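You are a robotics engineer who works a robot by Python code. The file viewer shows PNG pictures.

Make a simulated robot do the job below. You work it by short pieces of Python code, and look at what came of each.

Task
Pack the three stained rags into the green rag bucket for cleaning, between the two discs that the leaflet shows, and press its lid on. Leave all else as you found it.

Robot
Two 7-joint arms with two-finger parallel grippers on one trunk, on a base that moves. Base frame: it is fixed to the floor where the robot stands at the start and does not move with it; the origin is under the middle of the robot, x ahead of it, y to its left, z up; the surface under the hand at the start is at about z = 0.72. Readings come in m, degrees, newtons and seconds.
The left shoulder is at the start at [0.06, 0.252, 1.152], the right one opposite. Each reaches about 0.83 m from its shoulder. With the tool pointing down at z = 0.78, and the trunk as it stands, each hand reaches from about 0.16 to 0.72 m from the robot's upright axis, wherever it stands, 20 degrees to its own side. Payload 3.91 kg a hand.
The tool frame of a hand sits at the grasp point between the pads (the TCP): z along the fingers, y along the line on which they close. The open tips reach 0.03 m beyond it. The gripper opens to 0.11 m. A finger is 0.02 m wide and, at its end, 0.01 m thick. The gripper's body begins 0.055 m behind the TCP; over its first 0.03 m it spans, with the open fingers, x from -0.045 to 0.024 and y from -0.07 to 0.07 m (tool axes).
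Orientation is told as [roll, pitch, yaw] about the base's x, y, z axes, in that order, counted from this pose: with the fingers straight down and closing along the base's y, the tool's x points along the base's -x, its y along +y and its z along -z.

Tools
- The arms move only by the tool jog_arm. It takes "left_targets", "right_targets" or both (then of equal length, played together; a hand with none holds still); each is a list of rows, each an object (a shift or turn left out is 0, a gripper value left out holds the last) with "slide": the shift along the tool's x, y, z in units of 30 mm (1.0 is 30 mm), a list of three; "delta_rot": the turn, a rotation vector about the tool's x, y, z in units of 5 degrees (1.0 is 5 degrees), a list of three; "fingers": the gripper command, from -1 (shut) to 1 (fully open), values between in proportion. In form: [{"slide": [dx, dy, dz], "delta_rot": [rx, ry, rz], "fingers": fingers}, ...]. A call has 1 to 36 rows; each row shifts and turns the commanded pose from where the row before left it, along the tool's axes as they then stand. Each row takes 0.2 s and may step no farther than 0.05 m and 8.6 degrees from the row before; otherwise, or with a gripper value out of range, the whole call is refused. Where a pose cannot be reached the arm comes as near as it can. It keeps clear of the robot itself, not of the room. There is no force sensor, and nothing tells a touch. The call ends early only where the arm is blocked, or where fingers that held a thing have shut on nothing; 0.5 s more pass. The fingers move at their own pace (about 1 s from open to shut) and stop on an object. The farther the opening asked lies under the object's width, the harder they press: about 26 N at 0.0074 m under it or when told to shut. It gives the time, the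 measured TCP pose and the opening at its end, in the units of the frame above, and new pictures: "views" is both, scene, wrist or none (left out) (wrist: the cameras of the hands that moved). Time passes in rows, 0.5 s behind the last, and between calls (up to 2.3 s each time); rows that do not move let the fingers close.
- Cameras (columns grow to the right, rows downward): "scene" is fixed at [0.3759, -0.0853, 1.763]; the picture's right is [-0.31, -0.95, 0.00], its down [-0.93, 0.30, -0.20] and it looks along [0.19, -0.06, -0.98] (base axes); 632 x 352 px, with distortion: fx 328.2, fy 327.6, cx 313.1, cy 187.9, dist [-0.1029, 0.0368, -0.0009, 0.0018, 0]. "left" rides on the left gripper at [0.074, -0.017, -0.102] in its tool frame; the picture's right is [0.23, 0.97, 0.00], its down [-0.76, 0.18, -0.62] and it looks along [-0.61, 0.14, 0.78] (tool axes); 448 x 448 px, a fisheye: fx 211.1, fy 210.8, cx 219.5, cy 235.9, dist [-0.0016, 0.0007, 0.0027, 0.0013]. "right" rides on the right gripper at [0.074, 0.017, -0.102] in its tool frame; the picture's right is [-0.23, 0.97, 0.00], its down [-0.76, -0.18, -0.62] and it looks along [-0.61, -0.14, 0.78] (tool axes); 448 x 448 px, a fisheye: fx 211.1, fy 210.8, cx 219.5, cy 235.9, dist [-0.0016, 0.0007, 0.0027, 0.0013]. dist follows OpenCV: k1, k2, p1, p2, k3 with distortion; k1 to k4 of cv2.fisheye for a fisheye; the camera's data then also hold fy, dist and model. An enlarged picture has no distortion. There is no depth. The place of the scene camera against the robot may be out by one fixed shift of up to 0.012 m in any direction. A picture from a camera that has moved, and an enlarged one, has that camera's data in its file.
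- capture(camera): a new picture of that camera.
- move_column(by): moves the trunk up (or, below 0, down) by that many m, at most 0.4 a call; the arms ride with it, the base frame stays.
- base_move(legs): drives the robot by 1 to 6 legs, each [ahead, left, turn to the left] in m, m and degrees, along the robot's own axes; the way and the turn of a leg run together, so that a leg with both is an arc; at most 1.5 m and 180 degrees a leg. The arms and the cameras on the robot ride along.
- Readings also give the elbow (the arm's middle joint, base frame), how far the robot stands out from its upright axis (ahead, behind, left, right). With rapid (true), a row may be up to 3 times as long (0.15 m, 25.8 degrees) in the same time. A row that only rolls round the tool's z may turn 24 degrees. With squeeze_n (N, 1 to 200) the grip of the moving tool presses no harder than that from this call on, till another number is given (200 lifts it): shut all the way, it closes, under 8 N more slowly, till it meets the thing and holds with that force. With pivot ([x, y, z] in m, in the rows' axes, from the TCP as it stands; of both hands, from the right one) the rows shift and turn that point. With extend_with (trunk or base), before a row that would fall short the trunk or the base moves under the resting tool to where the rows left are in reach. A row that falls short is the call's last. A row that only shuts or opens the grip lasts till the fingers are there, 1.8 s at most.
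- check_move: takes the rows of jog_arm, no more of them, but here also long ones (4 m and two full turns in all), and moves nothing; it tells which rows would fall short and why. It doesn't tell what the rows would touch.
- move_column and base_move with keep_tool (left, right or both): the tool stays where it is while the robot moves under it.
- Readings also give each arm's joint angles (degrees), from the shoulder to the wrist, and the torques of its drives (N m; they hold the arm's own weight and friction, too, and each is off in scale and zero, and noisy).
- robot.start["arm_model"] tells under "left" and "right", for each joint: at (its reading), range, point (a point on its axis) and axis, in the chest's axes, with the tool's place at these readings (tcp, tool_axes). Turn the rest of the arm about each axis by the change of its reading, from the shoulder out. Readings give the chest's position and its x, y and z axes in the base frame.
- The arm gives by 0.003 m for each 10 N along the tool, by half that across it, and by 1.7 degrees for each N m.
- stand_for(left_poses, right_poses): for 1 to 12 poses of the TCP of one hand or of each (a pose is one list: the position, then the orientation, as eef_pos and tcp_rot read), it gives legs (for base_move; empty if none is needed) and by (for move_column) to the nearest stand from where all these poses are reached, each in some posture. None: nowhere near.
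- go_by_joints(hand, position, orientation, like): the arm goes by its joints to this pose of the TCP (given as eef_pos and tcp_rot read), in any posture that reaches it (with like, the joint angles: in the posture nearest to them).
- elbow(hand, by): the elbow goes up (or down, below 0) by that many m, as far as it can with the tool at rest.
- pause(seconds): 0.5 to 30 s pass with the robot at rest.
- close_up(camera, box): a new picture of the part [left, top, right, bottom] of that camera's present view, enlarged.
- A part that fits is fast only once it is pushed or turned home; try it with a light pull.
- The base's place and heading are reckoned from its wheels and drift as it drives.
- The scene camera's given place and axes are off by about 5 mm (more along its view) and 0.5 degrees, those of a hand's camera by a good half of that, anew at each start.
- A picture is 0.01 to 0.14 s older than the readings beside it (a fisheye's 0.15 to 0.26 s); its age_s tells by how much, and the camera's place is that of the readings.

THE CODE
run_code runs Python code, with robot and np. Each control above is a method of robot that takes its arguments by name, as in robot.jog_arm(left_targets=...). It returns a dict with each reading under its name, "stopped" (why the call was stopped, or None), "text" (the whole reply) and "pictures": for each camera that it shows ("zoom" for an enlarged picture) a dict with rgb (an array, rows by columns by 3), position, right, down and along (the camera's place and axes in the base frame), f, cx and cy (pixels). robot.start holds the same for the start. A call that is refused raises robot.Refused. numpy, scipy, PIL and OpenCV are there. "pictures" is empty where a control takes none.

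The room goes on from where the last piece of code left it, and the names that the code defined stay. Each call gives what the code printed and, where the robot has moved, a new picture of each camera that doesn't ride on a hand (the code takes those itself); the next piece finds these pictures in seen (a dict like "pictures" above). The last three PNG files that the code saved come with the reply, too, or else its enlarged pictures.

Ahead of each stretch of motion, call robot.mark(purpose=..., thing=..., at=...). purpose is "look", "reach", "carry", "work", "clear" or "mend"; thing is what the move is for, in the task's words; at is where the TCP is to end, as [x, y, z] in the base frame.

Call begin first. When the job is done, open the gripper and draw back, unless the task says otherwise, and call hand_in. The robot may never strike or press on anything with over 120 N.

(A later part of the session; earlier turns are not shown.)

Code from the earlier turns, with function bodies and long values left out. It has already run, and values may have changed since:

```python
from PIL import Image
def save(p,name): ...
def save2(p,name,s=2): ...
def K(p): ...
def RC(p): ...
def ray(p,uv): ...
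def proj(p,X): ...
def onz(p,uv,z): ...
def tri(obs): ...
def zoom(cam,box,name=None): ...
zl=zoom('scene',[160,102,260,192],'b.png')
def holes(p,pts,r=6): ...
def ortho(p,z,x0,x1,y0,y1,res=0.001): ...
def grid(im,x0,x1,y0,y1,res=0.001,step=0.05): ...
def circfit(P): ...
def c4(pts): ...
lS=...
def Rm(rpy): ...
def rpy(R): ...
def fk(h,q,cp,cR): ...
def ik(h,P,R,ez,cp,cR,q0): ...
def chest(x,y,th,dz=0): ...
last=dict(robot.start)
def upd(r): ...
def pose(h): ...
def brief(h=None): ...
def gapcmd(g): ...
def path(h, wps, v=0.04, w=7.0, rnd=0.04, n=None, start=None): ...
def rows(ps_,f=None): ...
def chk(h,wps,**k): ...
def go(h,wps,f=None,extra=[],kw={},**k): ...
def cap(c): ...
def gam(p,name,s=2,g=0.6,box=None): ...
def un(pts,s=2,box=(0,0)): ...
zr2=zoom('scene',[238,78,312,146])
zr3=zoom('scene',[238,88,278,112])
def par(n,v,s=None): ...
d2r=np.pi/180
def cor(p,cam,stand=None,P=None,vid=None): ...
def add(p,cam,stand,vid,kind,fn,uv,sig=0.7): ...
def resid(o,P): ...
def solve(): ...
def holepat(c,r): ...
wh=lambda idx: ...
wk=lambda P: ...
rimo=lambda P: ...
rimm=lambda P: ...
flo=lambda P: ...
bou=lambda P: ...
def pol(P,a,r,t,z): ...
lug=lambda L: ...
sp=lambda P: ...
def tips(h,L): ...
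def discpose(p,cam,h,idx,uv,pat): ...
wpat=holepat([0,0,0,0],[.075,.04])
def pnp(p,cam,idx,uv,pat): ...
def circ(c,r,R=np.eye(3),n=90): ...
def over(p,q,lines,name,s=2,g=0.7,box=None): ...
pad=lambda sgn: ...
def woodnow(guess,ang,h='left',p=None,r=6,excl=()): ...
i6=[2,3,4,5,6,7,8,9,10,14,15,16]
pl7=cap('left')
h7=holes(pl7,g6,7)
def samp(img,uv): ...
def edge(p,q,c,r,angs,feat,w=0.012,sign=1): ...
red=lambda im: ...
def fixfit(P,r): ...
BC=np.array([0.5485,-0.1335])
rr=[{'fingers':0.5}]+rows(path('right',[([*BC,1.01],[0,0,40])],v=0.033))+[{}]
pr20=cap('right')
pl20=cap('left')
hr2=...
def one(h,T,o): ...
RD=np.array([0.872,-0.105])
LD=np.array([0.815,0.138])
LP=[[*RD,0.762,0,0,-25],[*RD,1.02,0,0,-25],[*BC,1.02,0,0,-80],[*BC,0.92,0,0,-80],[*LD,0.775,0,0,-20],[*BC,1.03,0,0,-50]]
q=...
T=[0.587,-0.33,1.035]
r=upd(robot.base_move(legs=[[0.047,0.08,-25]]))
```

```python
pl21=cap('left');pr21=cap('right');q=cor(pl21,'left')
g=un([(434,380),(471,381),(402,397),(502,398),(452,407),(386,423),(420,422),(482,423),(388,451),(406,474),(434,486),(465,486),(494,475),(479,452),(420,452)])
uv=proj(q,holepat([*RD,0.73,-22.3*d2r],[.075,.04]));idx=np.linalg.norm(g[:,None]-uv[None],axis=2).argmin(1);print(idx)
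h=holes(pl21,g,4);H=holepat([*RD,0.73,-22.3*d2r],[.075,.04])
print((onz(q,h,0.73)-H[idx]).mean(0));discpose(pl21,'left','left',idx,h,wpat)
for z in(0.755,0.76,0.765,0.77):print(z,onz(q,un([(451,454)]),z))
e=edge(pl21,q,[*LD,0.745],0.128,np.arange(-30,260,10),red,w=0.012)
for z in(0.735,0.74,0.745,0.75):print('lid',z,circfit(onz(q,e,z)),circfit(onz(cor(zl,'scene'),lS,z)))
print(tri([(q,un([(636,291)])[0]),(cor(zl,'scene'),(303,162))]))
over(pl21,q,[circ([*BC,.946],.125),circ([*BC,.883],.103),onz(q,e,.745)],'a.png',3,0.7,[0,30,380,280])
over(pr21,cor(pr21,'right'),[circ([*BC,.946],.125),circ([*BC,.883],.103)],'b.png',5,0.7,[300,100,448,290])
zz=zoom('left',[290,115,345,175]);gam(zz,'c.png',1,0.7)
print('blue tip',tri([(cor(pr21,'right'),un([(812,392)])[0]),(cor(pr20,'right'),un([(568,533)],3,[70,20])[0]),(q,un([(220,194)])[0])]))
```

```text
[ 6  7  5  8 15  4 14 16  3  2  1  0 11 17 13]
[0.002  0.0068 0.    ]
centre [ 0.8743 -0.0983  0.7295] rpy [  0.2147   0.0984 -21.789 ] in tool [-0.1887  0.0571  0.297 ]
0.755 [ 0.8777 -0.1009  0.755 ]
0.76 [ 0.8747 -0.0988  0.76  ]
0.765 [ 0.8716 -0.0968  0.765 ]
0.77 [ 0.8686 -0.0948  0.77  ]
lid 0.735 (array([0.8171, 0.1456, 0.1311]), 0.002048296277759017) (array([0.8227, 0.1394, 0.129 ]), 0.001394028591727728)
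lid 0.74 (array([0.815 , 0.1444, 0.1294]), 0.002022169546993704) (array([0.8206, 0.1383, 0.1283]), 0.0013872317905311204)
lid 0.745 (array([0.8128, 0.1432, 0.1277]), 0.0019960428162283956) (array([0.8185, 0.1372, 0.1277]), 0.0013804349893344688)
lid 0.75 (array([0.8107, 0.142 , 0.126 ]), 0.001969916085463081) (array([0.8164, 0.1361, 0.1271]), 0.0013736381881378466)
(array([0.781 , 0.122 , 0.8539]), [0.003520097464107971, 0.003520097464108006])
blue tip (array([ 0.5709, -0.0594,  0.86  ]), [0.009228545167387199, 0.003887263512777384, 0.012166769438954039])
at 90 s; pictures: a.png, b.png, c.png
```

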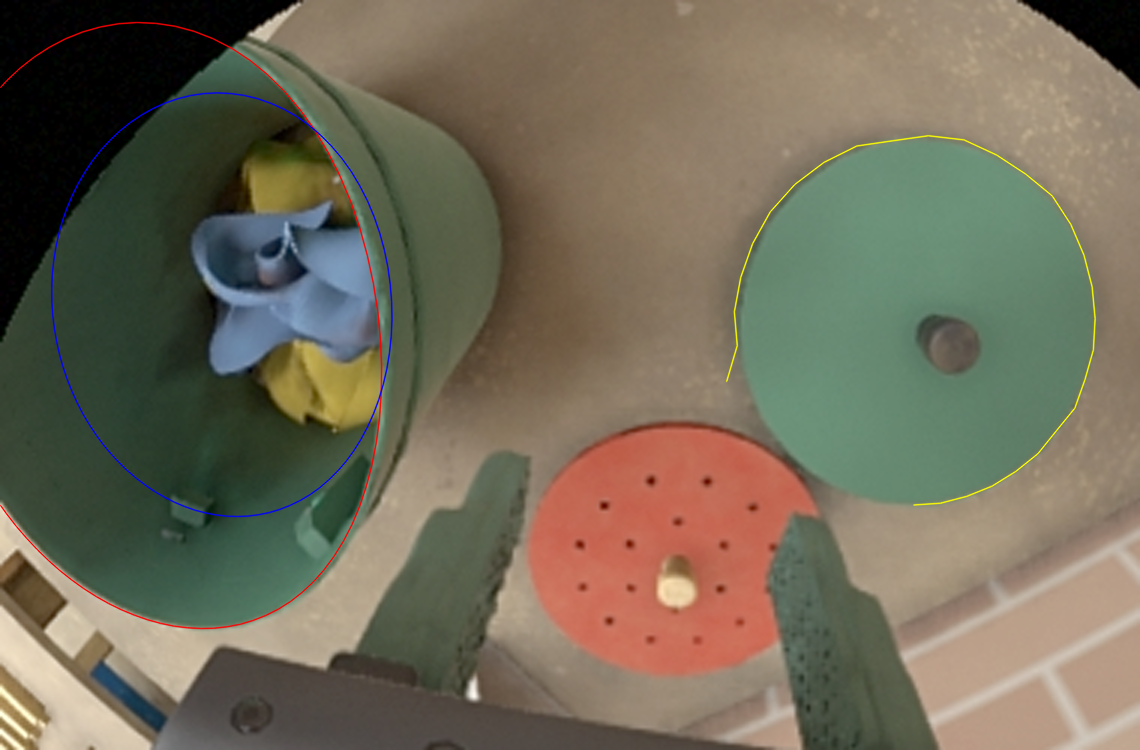

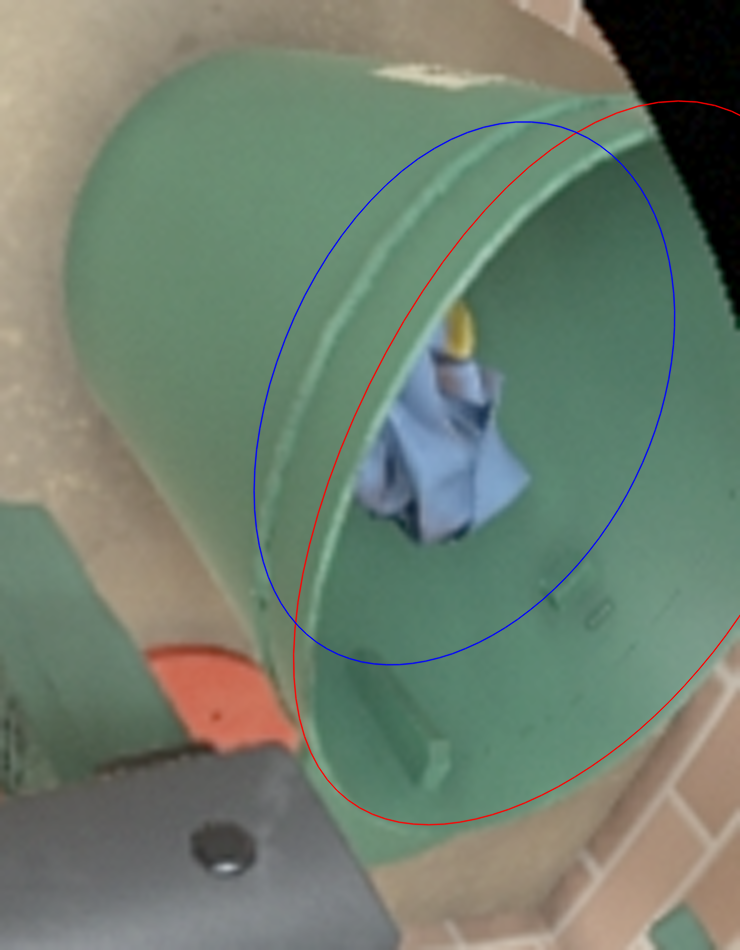

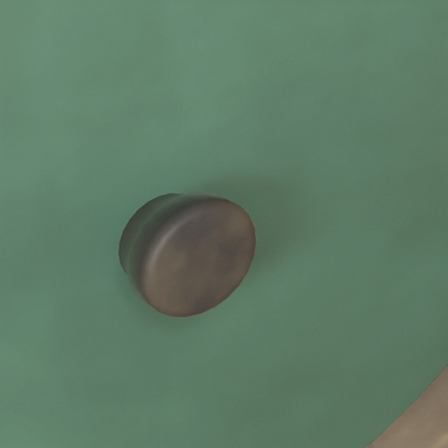

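```python
T=[0.873,-0.100,0.778]
robot.mark(purpose='reach',thing='red disc',at=[0.873,-0.100,0.763])
go('left',[([T[0],T[1],0.87],[0,0,-30]),(T,[0,0,-30])],f=gapcmd(0.065),v=0.035,rnd=0.05,extra=[{}])
pl22=cap('left');q=cor(pl22,'left')
over(pl22,q,[circ([.873,-.1,.73],.1125)],'a.png',2,0.9)
```

```text
left [0.8746, -0.1009, 0.7787] [0.1, -0.1, -30.1] gap 0.0652 elb [0.6905, 0.1089, 1.1034] 
   q [108.3, 27.1, -114.9, 58.8, 99.8, -62.9, 24.9] tq [16.87, 0.52, 3.99, -0.92, -0.26, -0.09, -0.13]
t 92.8 stopped None base [0.2045, -0.0879, -24.0] chest [0.2409, -0.1039, 1.1627]
at 93 s; pictures: scene, a.png
```

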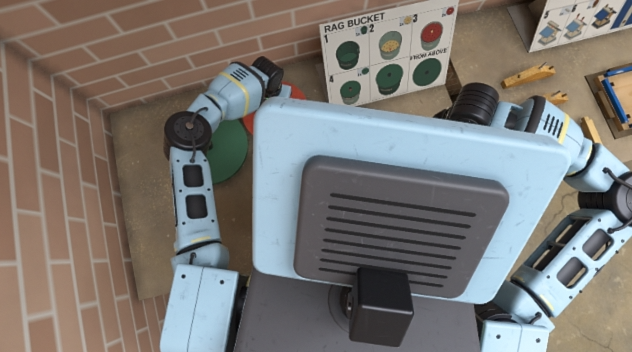

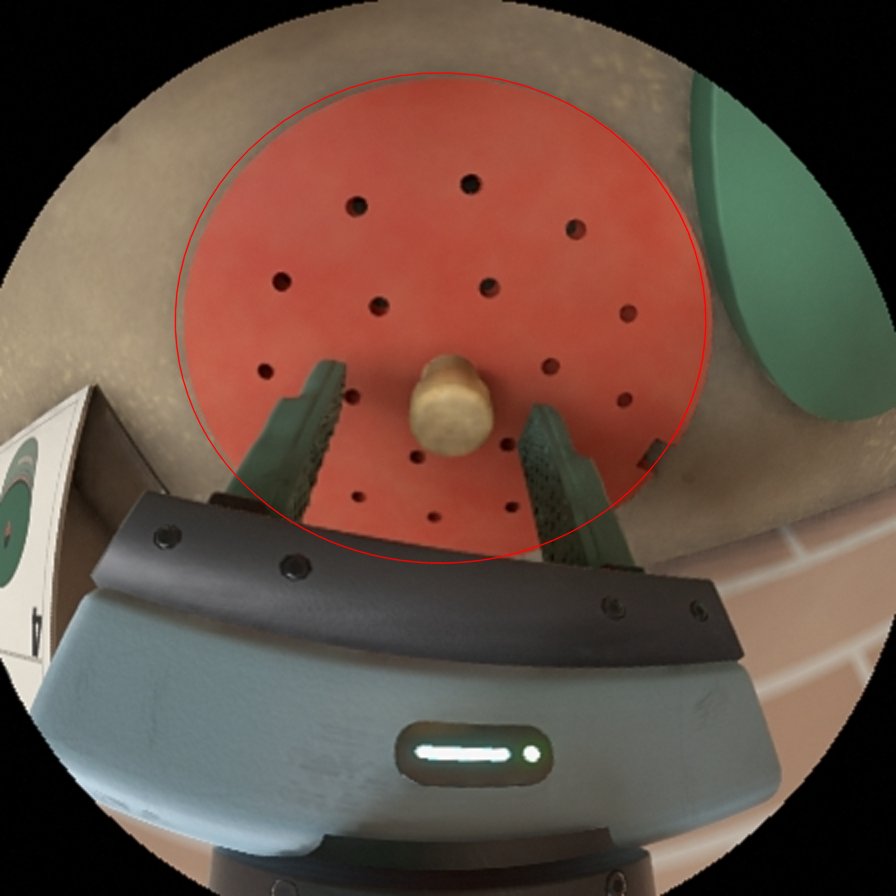

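```python
camL={'position':np.array([0.0743,-0.0174,-0.102]),'right':np.array([0.2278,0.9737,0]),'down':np.array([-0.7619,0.1783,-0.6227]),'along':np.array([-0.6063,0.1419,0.7825])}
def intool(p): q=dict(p);q.update(camL);return q
def inworld(p):
    P,R=pose('left');q=dict(p);q.update({k:R@v for k,v in camL.items()});q['position']=q['position']+P;return q
print('held wood',pnp(intool(pl7),'left',i6,h7,wpat)[0])
i22=[0,1,3,4,5,6,7,8,9,11,12,14,15,16]
g22=un([(434,517),(358,496),(266,371),(282,281),(356,206),(471,184),(576,229),(628,313),(625,400),(512,507),(417,457),(379,306),(489,287),(550,367)])
h22=holes(pl22,g22,7);d,R=pnp(intool(pl22),'left',i22,h22,wpat);print('red in tool',d);discpose(pl22,'left','left',i22,h22,wpat)
assert np.abs(d[:2]).max()<0.008 and 0.04<d[2]<0.055
s=np.array([d[0],d[1]+0.0005,d[2]-0.034])
r=upd(robot.jog_arm(left_targets=[{'slide':(s*.6/.03).tolist(),'fingers':gapcmd(0.045)},{'slide':(s*.4/.03).tolist()},{'fingers':-1},{},{}]));brief('left')
assert 0.018<last['left_finger_gap']<0.034
robot.mark(purpose='carry',thing='red disc',at=[*BC,0.925])
r=upd(robot.jog_arm(left_targets=[{'slide':[0,0,-s/.03],'fingers':-1} for s in(.003,.006,.008,.008)]));brief('left')
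pl23=cap('left');gam(pl23,'a.png',2,0.9)
```

```text
held wood [-0.0014 -0.0015  0.0319]
red in tool [0.001  0.003  0.0509]
centre [ 0.8759 -0.0972  0.7292] rpy [  0.2542  -0.2777 -21.7965] in tool [0.0008 0.0038 0.0495]
left [0.8755, -0.0968, 0.7622] [0.1, -0.1, -30.1] gap 0.027 elb [0.69, 0.104, 1.0923] 
   q [106.1, 26.4, -114.5, 56.3, 99.5, -61.8, 23.5] tq [16.45, 0.12, 4.22, -0.62, 0.02, -0.16, -0.14]
t 94.5 stopped None base [0.2045, -0.0878, -24.0] chest [0.241, -0.1038, 1.1627]
left [0.875, -0.0977, 0.7859] [0.0, -0.1, -30.1] gap 0.027 elb [0.6944, 0.1153, 1.1077] 
   q [108.8, 28.2, -113.8, 60.1, 99.0, -64.0, 25.2] tq [18.21, 0.46, 4.79, -0.91, -0.27, -0.28, -0.14]
t 95.7 stopped None base [0.2045, -0.0878, -24.0] chest [0.2412, -0.1038, 1.1627]
at 96 s; pictures: scene, a.png
```

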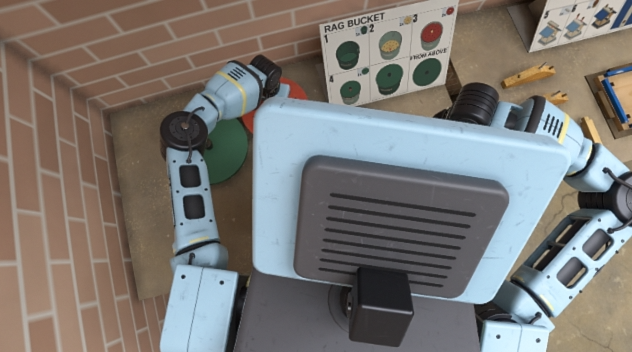

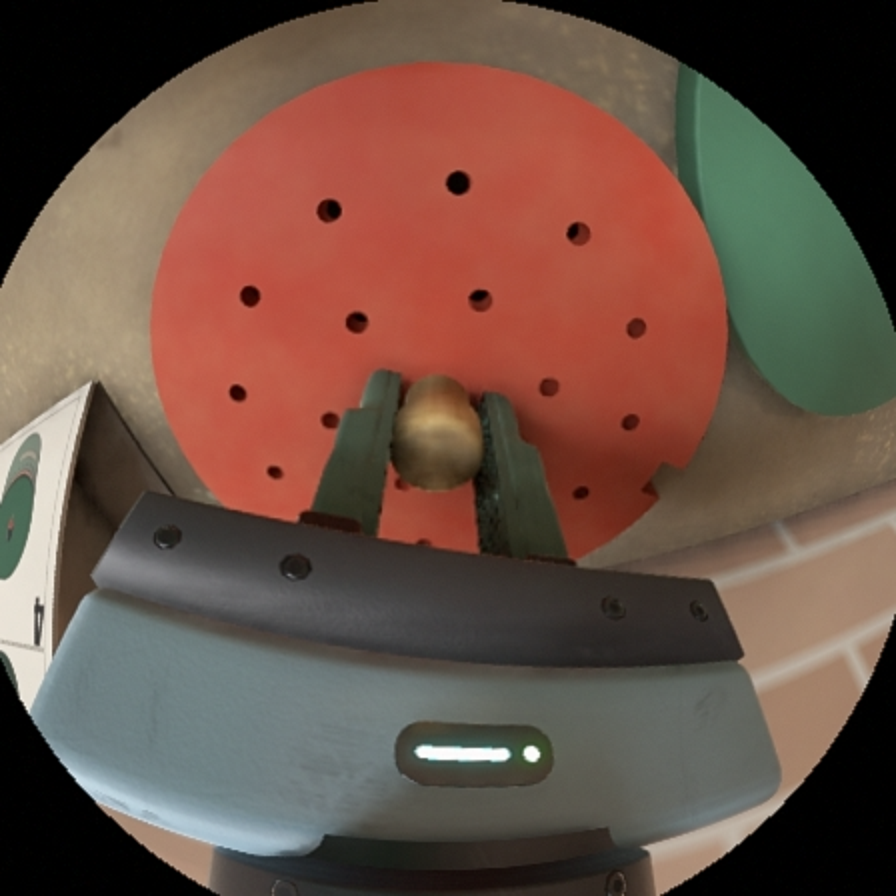

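```python
BC=np.array([0.5495,-0.1285])
go('left',[([0.865,-0.099,1.03],[0,0,-50]),([*BC,1.03],[0,0,-85.1]),([*BC,0.997],[0,0,-85.1])],f=-1,v=0.028,rnd=0.06,extra=[{}])
pl24=cap('left');q=cor(inworld(pl24),'left')
i24=[2,3,4,5,6,7,8,9,10,14,15,16]
g24=un([(275,472),(238,393),(250,296),(329,210),(458,182),(578,233),(636,328),(630,422),(581,493),(357,322),(480,300),(549,387)])
h24=holes(pl24,g24,7);X,R=discpose(inworld(pl24),'left','left',i24,h24,wpat)
over(pl24,q,[circ(X,.1125,R),circ([*BC,.946],.125)],'a.png',2,0.7)
pr24=cap('right');over(pr24,cor(pr24,'right'),[circ(X,.1125,R),circ([*BC,.946],.125)],'b.png',5,0.7,[300,100,448,290])
```

```text
left [0.5502, -0.1285, 0.9997] [0.0, 0.1, -85.1] gap 0.027 elb [0.6789, 0.1439, 1.2581] 
   q [137.5, 32.4, -104.9, 132.7, 102.5, -75.7, 35.5] tq [11.3, 0.08, 4.91, -1.3, -0.27, -0.08, -0.16]
t 100.5 stopped None base [0.2045, -0.0878, -24.0] chest [0.2411, -0.104, 1.1622]
centre [ 0.5487 -0.1285  0.9674] rpy [ -0.0189   0.2386 -76.6601] in tool [ 0.     -0.0015  0.0323]
at 101 s; pictures: scene, a.png, b.png
```

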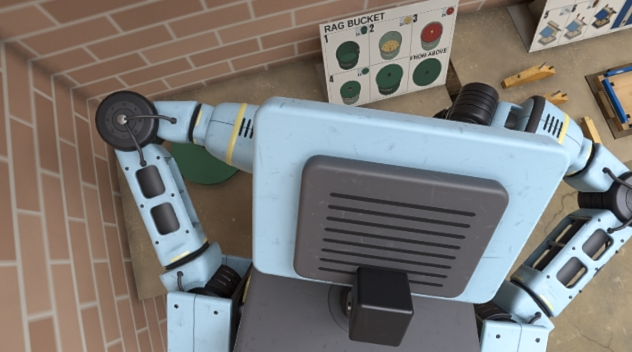

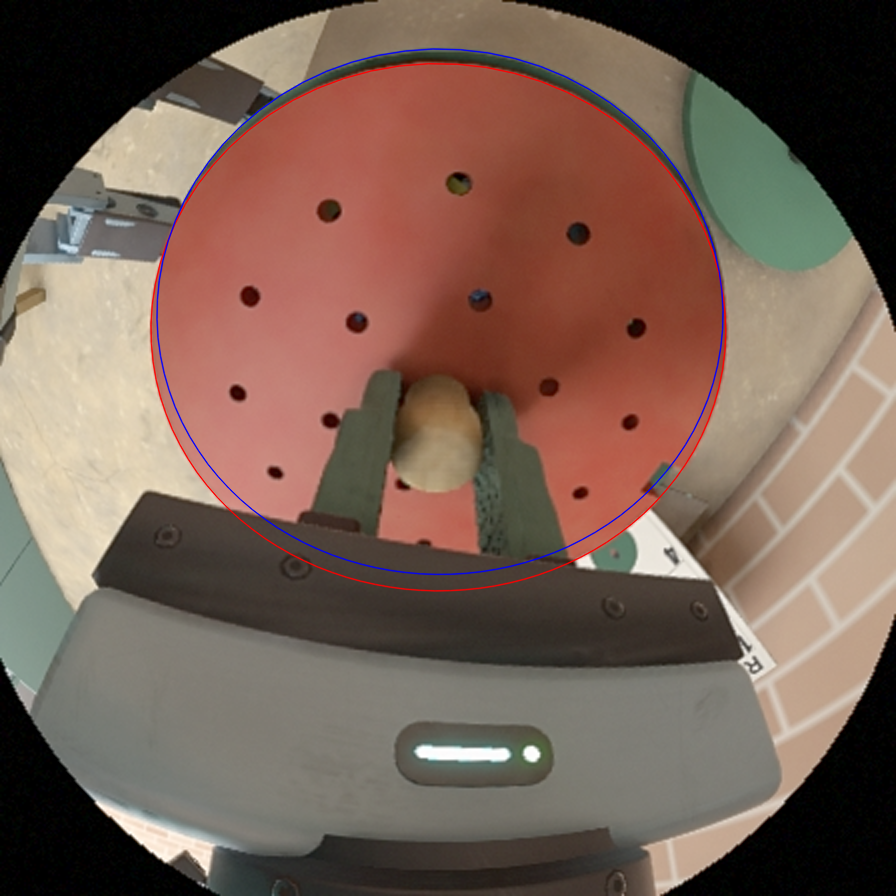

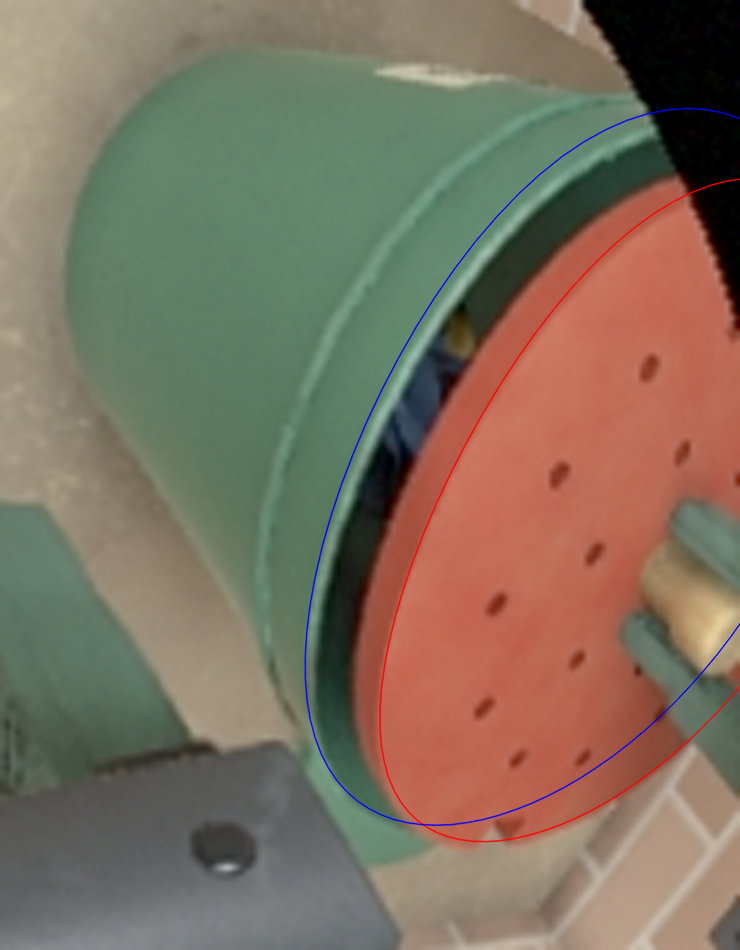

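```python
go('left',[([0.551,-0.129,0.976],[0,0,-85.1])],f=-1,v=0.015,extra=[{}])
def rimfit(p,name='a.png',angs=np.arange(0,215,5)):
    q=cor(inworld(p),'left');h=holes(p,g24,7);X,R=discpose(inworld(p),'left','left',i24,h,wpat)
    e=edge(p,q,[*BC,0.945],0.1248,angs,red,w=0.005)
    for z in(0.943,0.945,0.947): Pq=onz(q,e,z);print(z,circfit(Pq),fixfit(Pq,0.1248))
    over(p,q,[onz(q,e,.945)],name,2,0.7);return X,R
pl25=cap('left');X25,R25=rimfit(pl25)
zn=zoom('left',[300,215,360,275]);gam(zn,'b.png',2,0.7)
zn2=zoom('right',[350,215,425,285]);gam(zn2,'c.png',2,0.7)
```

```text
left [0.5508, -0.129, 0.9748] [-0.1, 0.1, -85.0] gap 0.027 elb [0.6811, 0.134, 1.2502] 
   q [135.4, 31.4, -108.0, 132.8, 98.3, -73.3, 36.7] tq [11.53, -0.45, 5.06, -1.08, -0.23, -0.17, -0.17]
t 101.8 stopped None base [0.2045, -0.0878, -24.0] chest [0.241, -0.1039, 1.1629]
centre [ 0.5492 -0.129   0.9425] rpy [ -0.0486   0.2422 -76.5238] in tool [ 0.     -0.0015  0.0323]
0.943 (array([ 0.5512, -0.1304,  0.1288]), 0.0007663616702334997) (array([ 0.5504, -0.1258]), 0.0020633019240739914)
0.945 (array([ 0.5508, -0.1293,  0.1269]), 0.0007546122368048123) (array([ 0.5505, -0.1269]), 0.001265590854425937)
0.947 (array([ 0.5505, -0.1282,  0.1249]), 0.0007428628033761326) (array([ 0.5503, -0.128 ]), 0.0007539819590154584)
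at 102 s; pictures: scene, a.png, b.png, c.png
```

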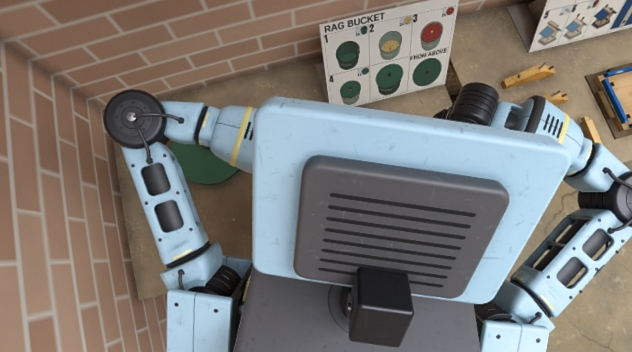

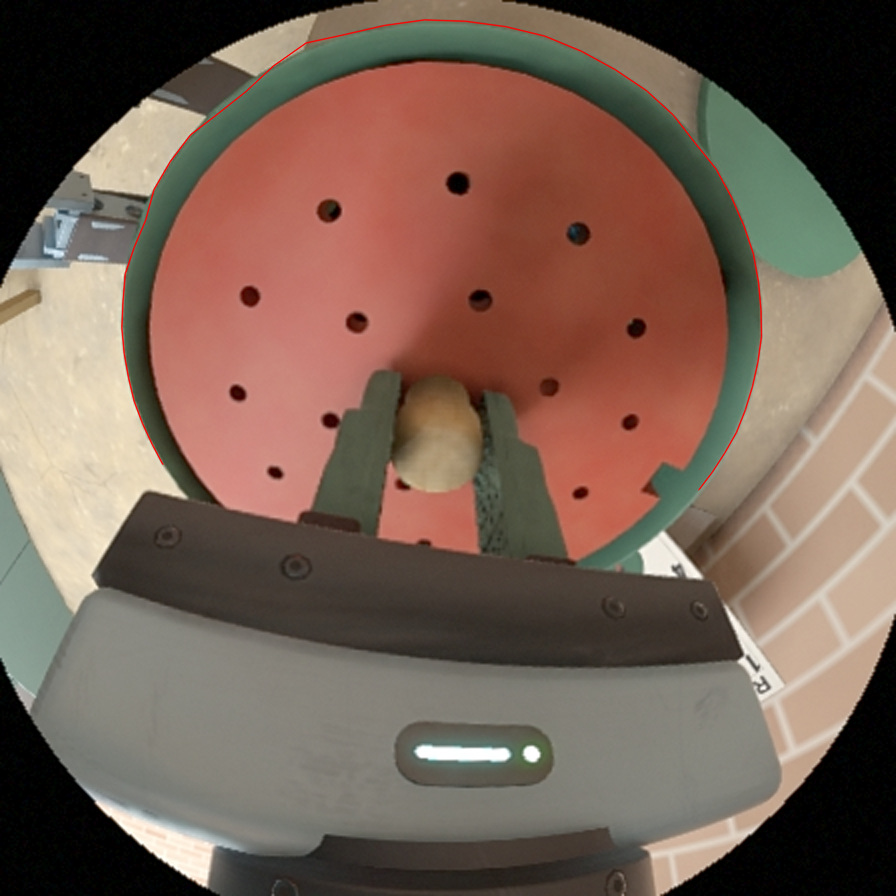

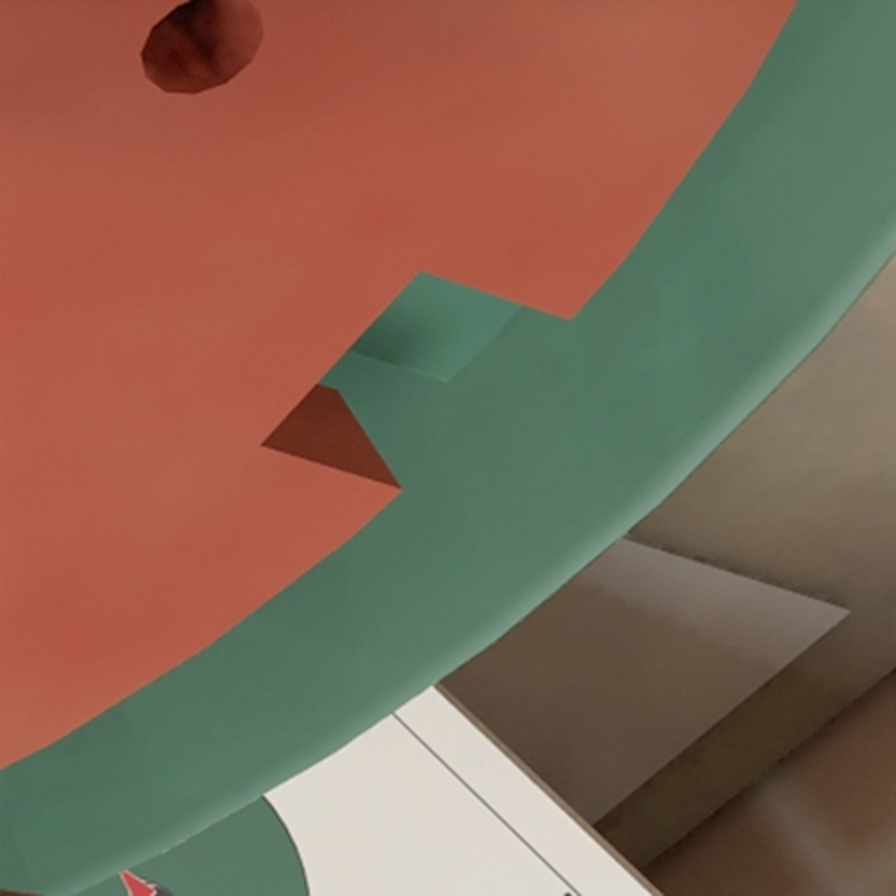

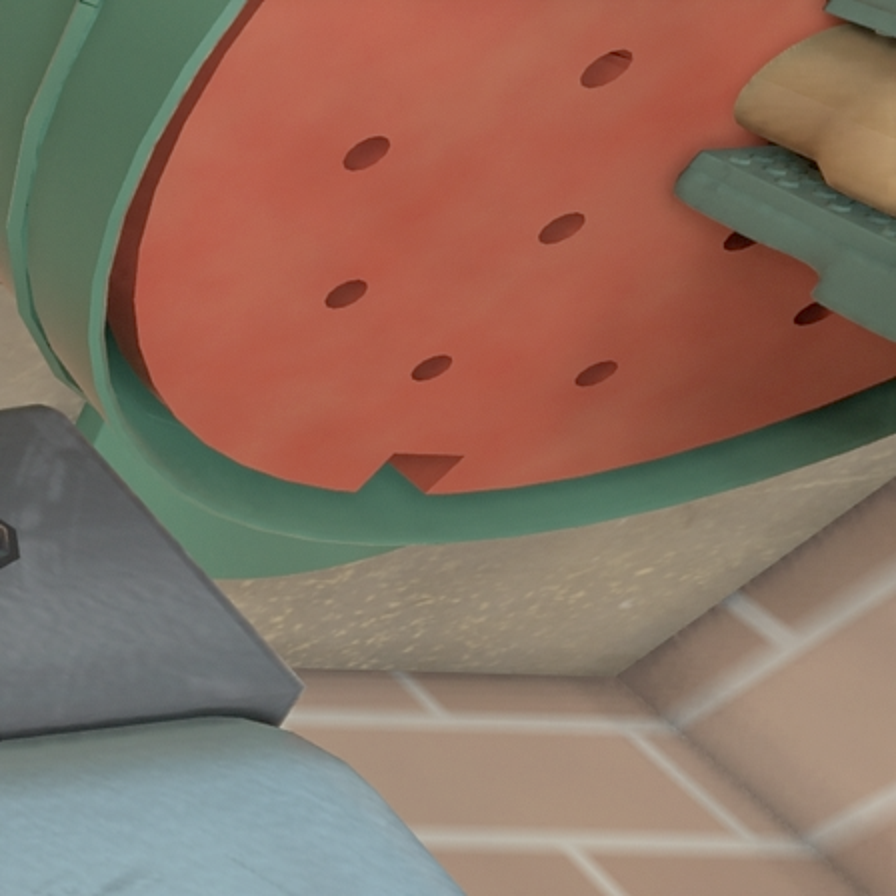

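```python
q=cor(inworld(zn),'left');N=onz(q,un([(421,271),(571,321),(261,445),(402,489)]),X25[2]);print(N-X25, N.mean(0))
for z in(0.922,0.925,0.928,0.931): k=onz(q,un([(447,381),(522,307),(352,350)]),z);print(z,k[:,:2]-X25[:2],np.linalg.norm(k[0,:2]-[0.5504,-0.128]))
for z in(0.93,0.9325,0.935):print(z,onz(q,un([(339,390)]),z)-X25)
```

```text
[[ 0.1003  0.006   0.    ]
 [ 0.1138  0.0056  0.    ]
 [ 0.0998 -0.0119  0.    ]
 [ 0.1131 -0.0123  0.    ]] [ 0.656  -0.1322  0.9425]
0.922 [[ 0.1295 -0.0133]
 [ 0.1301 -0.0045]
 [ 0.1195 -0.013 ]] 0.12916897800389116
0.925 [[ 0.1265 -0.0117]
 [ 0.1271 -0.003 ]
 [ 0.1167 -0.0114]] 0.12601521579682995
0.928 [[ 0.1235 -0.01  ]
 [ 0.1241 -0.0016]
 [ 0.1139 -0.0097]] 0.12287556890692315
0.931 [[ 0.1206 -0.0084]
 [ 0.1211 -0.0001]
 [ 0.1111 -0.0081]] 0.11975114756946967
0.93 [ 0.1138 -0.0126 -0.0125]
0.9325 [ 0.1114 -0.0111 -0.01  ]
0.935 [ 0.109  -0.0097 -0.0075]
at 102 s; pictures: none, as the robot has not moved
```

```python
BC=np.array([0.5504,-0.128])
def nudge(h,steps,extra=[{}],f=None):
    P,Rt=pose(h);rr=[{'slide':(Rt.T@np.array(s,float)/.03).tolist()} for s in steps]
    if f is not None: rr[0]['fingers']=f
    r=upd(robot.jog_arm(**{h+'_targets':rr+extra}));brief(h);return r
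nudge('left',[[.0012,.0008,-.004],[0,0,-.008],[0,0,-.008],[0,0,-.008],[0,0,-.006],[0,0,-.005]])
pl26=cap('left');X,R=rimfit(pl26)
zn=zoom('left',[300,215,360,275]);gam(zn,'b.png',1,0.7)
```

```text
left [0.5513, -0.1281, 0.9349] [-0.2, -0.3, -84.9] gap 0.027 elb [0.6863, 0.1353, 1.2236] 
   q [130.7, 31.1, -111.5, 132.9, 90.9, -70.9, 38.3] tq [12.12, 0.12, 5.09, -0.52, -0.19, -0.2, -0.18]
t 103.4 stopped None base [0.2045, -0.0878, -24.0] chest [0.241, -0.1039, 1.1629]
centre [ 0.5497 -0.1283  0.9027] rpy [ -0.184   -0.2207 -76.3705] in tool [ 0.0001 -0.0015  0.0322]
0.943 (array([ 0.5506, -0.1327,  0.1298]), 0.0018992441088320816) (array([ 0.5507, -0.1264]), 0.0034142633069832824)
0.945 (array([ 0.5501, -0.131 ,  0.127 ]), 0.001857076037947761) (array([ 0.55  , -0.1281]), 0.0022651916082128158)
0.947 (array([ 0.5496, -0.1293,  0.1241]), 0.0018149079670634377) (array([ 0.5499, -0.13  ]), 0.0018296214318103228)
at 103 s; pictures: scene, a.png, b.png
```

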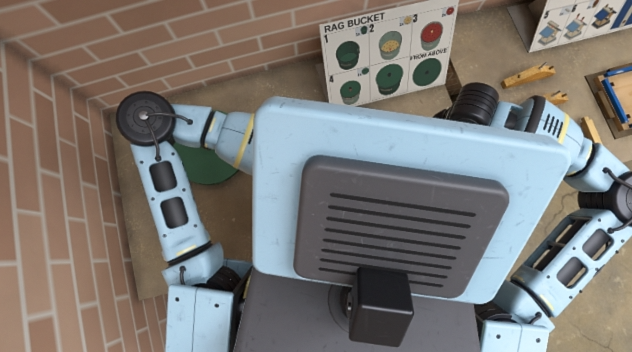

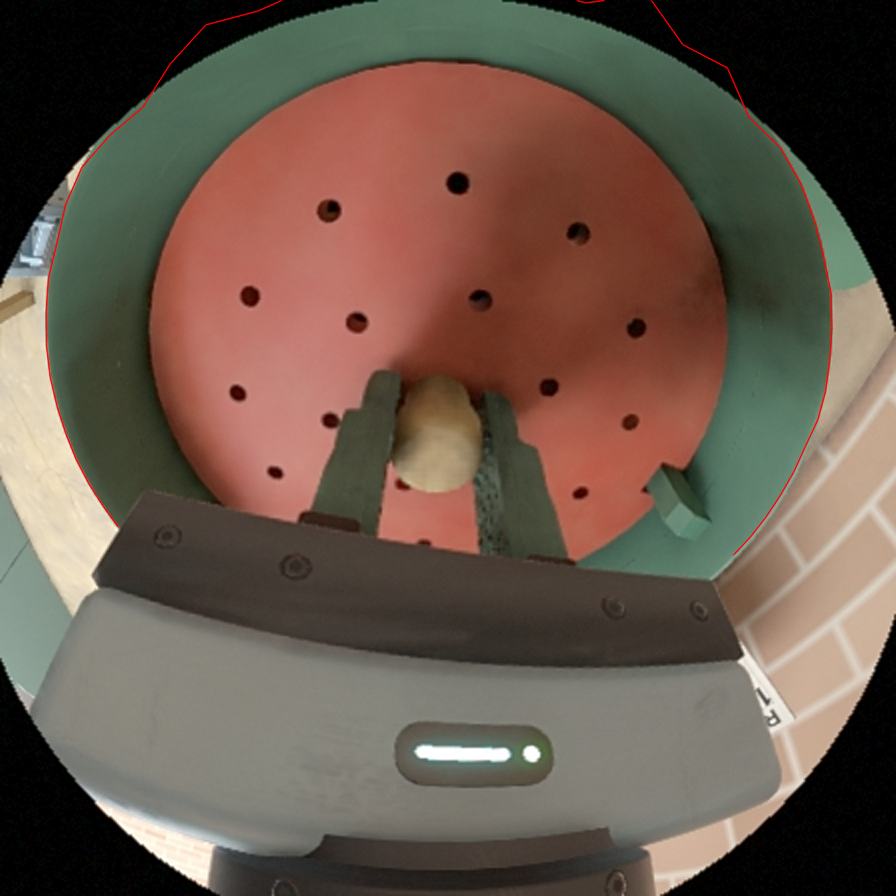

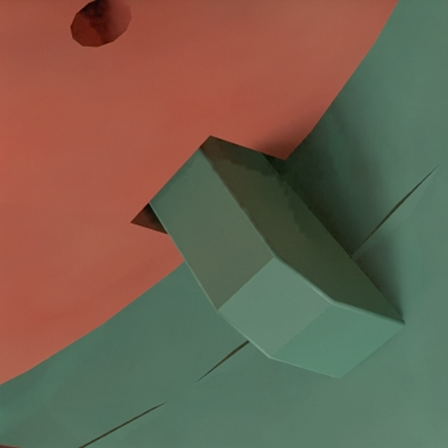

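```python
def force(h,t0):
    cp=np.array(last['chest position']);cR=np.array(last['chest axes']).T;q=np.array(last[h+'_joint angles'],float);p0=fk(h,q,cp,cR)[0]
    J=np.array([(fk(h,q+np.eye(7)[i]*.01,cp,cR)[0]-p0)/np.radians(.01) for i in range(7)])
    return np.linalg.lstsq(J,np.array(last[h+'_joint torques'])-t0,rcond=None)[0]
t0=np.array([11.8,-0.1,5.08,-0.7,-0.2,-0.2,-0.18])
robot.mark(purpose='work',thing='red disc',at=[0.5515,-0.128,0.925])
nudge('left',[[.0003,0,-.004],[0,0,-.004],[0,0,-.004],[0,0,-.003]]);print(force('left',t0))
pl27=cap('left');gam(pl27,'a.png',2,0.7);discpose(inworld(pl27),'left','left',i24,holes(pl27,g24,7),wpat)
gam(zoom('right',[350,150,445,270]),'b.png',2,0.7)
```

```text
left [0.552, -0.1277, 0.9272] [-0.2, -0.3, -85.0] gap 0.027 elb [0.6879, 0.1312, 1.223] 
   q [129.3, 30.6, -113.0, 132.3, 88.9, -69.8, 38.7] tq [8.93, -0.77, 2.38, -0.61, -0.42, 0.11, -0.22]
t 104.5 stopped None base [0.2045, -0.0878, -24.0] chest [0.24, -0.1023, 1.1658]
[ -0.3623  -1.0996 -10.9342]
centre [ 0.5505 -0.1278  0.895 ] rpy [ -0.1543   0.1833 -76.5496] in tool [ 0.0002 -0.0014  0.0322]
at 105 s; pictures: scene, a.png, b.png
```

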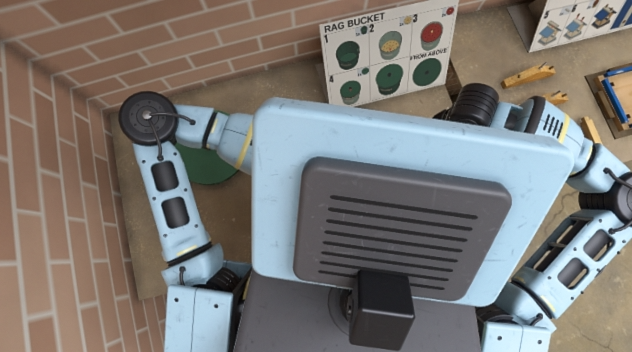

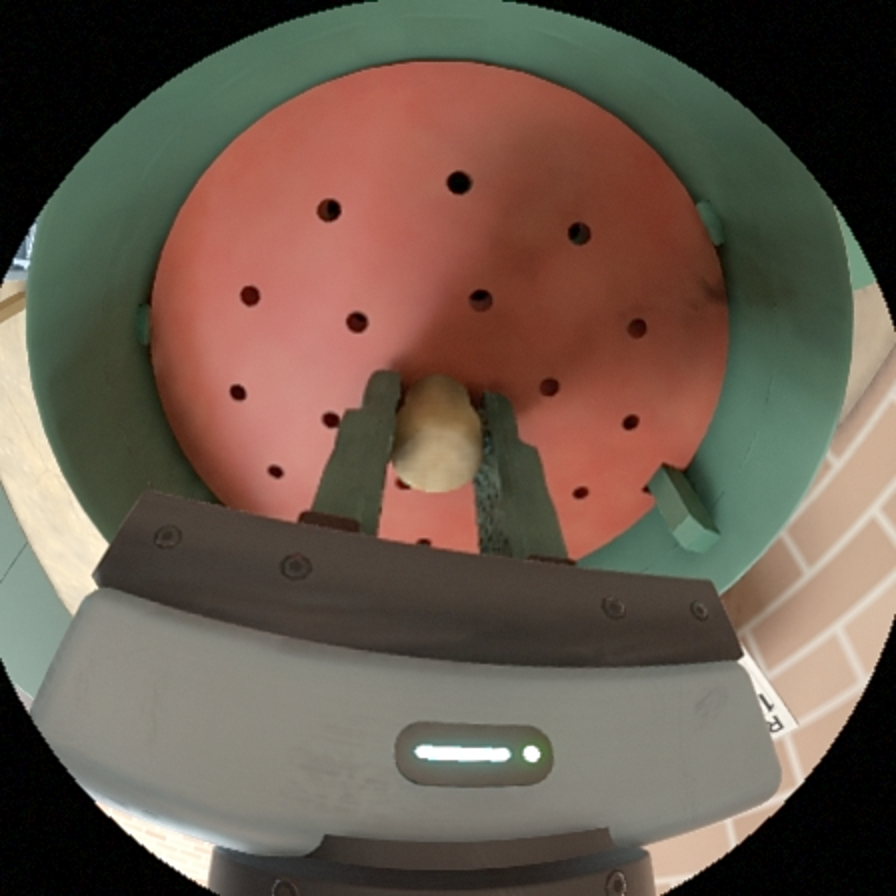

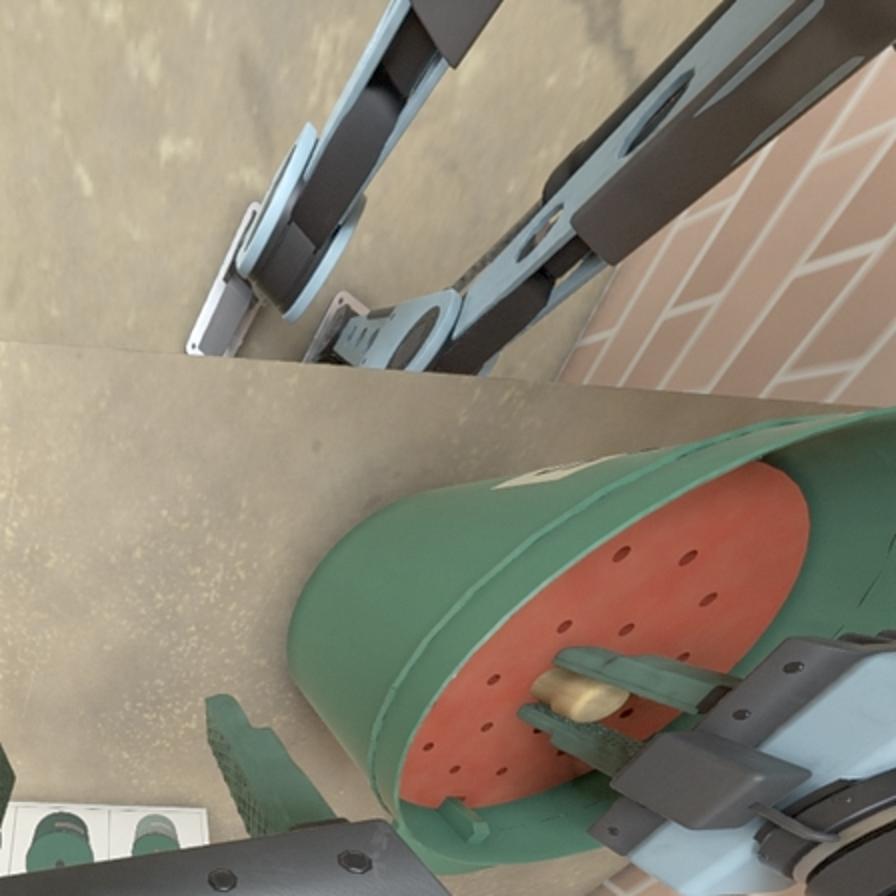

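```python
def beads(): return np.hstack([zoom('left',b)['rgb'] for b in([335,92,375,132],[52,142,92,182],[310,220,375,285])])
b0=beads()
nudge('left',[[0,0,-.004],[0,0,-.004],[0,0,-.004]]);print(force('left',t0))
b1_=beads();gam({'rgb':np.vstack([b0,b1_])},'b.png',1,0.7)
pl28=cap('left');gam(pl28,'a.png',2,0.7);discpose(inworld(pl28),'left','left',i24,holes(pl28,g24,7),wpat)
```

```text
left [0.5519, -0.1278, 0.9269] [0.0, -0.4, -85.0] gap 0.027 elb [0.6888, 0.1287, 1.2202] 
   q [129.1, 30.6, -112.9, 132.2, 88.7, -70.0, 38.7] tq [2.66, -2.17, -3.26, -0.49, -0.72, 0.77, -0.2]
t 105.4 stopped None base [0.2045, -0.0878, -24.0] chest [0.2382, -0.103, 1.1656]
[ -1.2333  -3.596  -34.2661]
centre [ 0.5504 -0.1278  0.895 ] rpy [ -0.0848   0.1257 -76.5575] in tool [ 0.0003 -0.0015  0.0319]
at 105 s; pictures: scene, b.png, a.png
```

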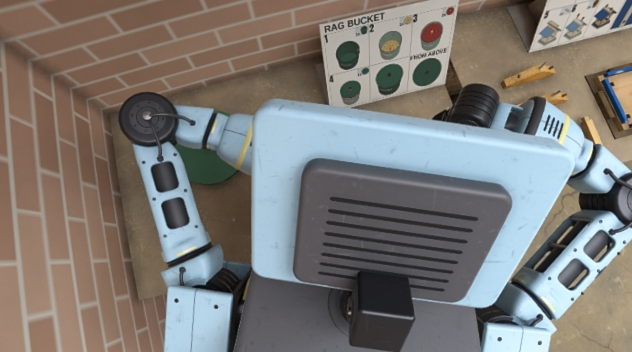

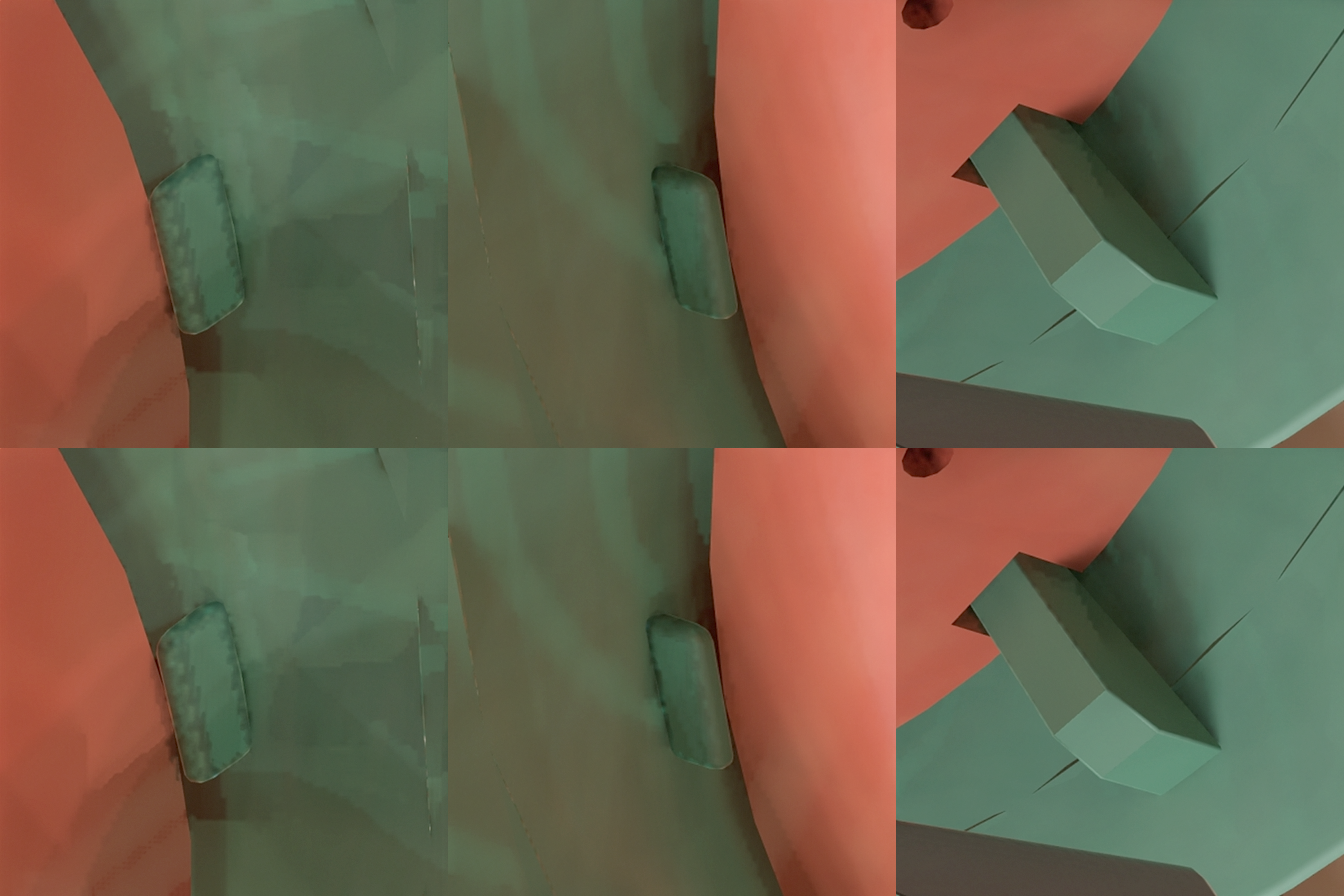

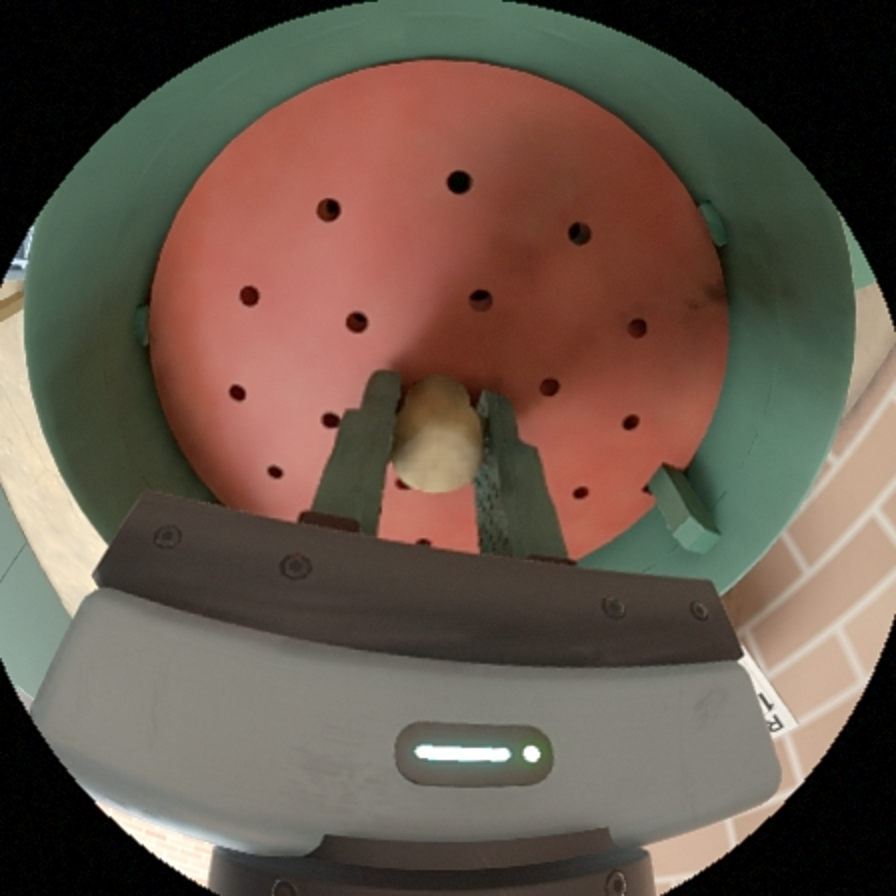

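```python
nudge('left',[[0,0,.008],[0,0,.008],[0,0,.004],[0,0,.003]]);print(force('left',t0))
b2_=beads();gam({'rgb':np.vstack([b1_,b2_])},'b.png',1,0.7)
pr29=cap('right');Image.fromarray(np.hstack([pr24['rgb'][100:290,300:448],pr29['rgb'][100:290,300:448]]).astype(np.uint8)).resize((296*4,190*4),Image.BICUBIC).save('a.png')
```

```text
left [0.5528, -0.1278, 0.933] [-0.3, -0.3, -85.0] gap 0.027 elb [0.6869, 0.1334, 1.2221] 
   q [129.6, 30.9, -112.0, 132.5, 89.9, -70.6, 38.4] tq [11.66, -0.59, 4.93, -0.47, -0.28, -0.11, -0.2]
t 106.8 stopped None base [0.2045, -0.0879, -24.0] chest [0.2402, -0.1034, 1.1652]
[-0.8065 -0.5463 -0.6736]
at 107 s; pictures: scene, b.png, a.png
```

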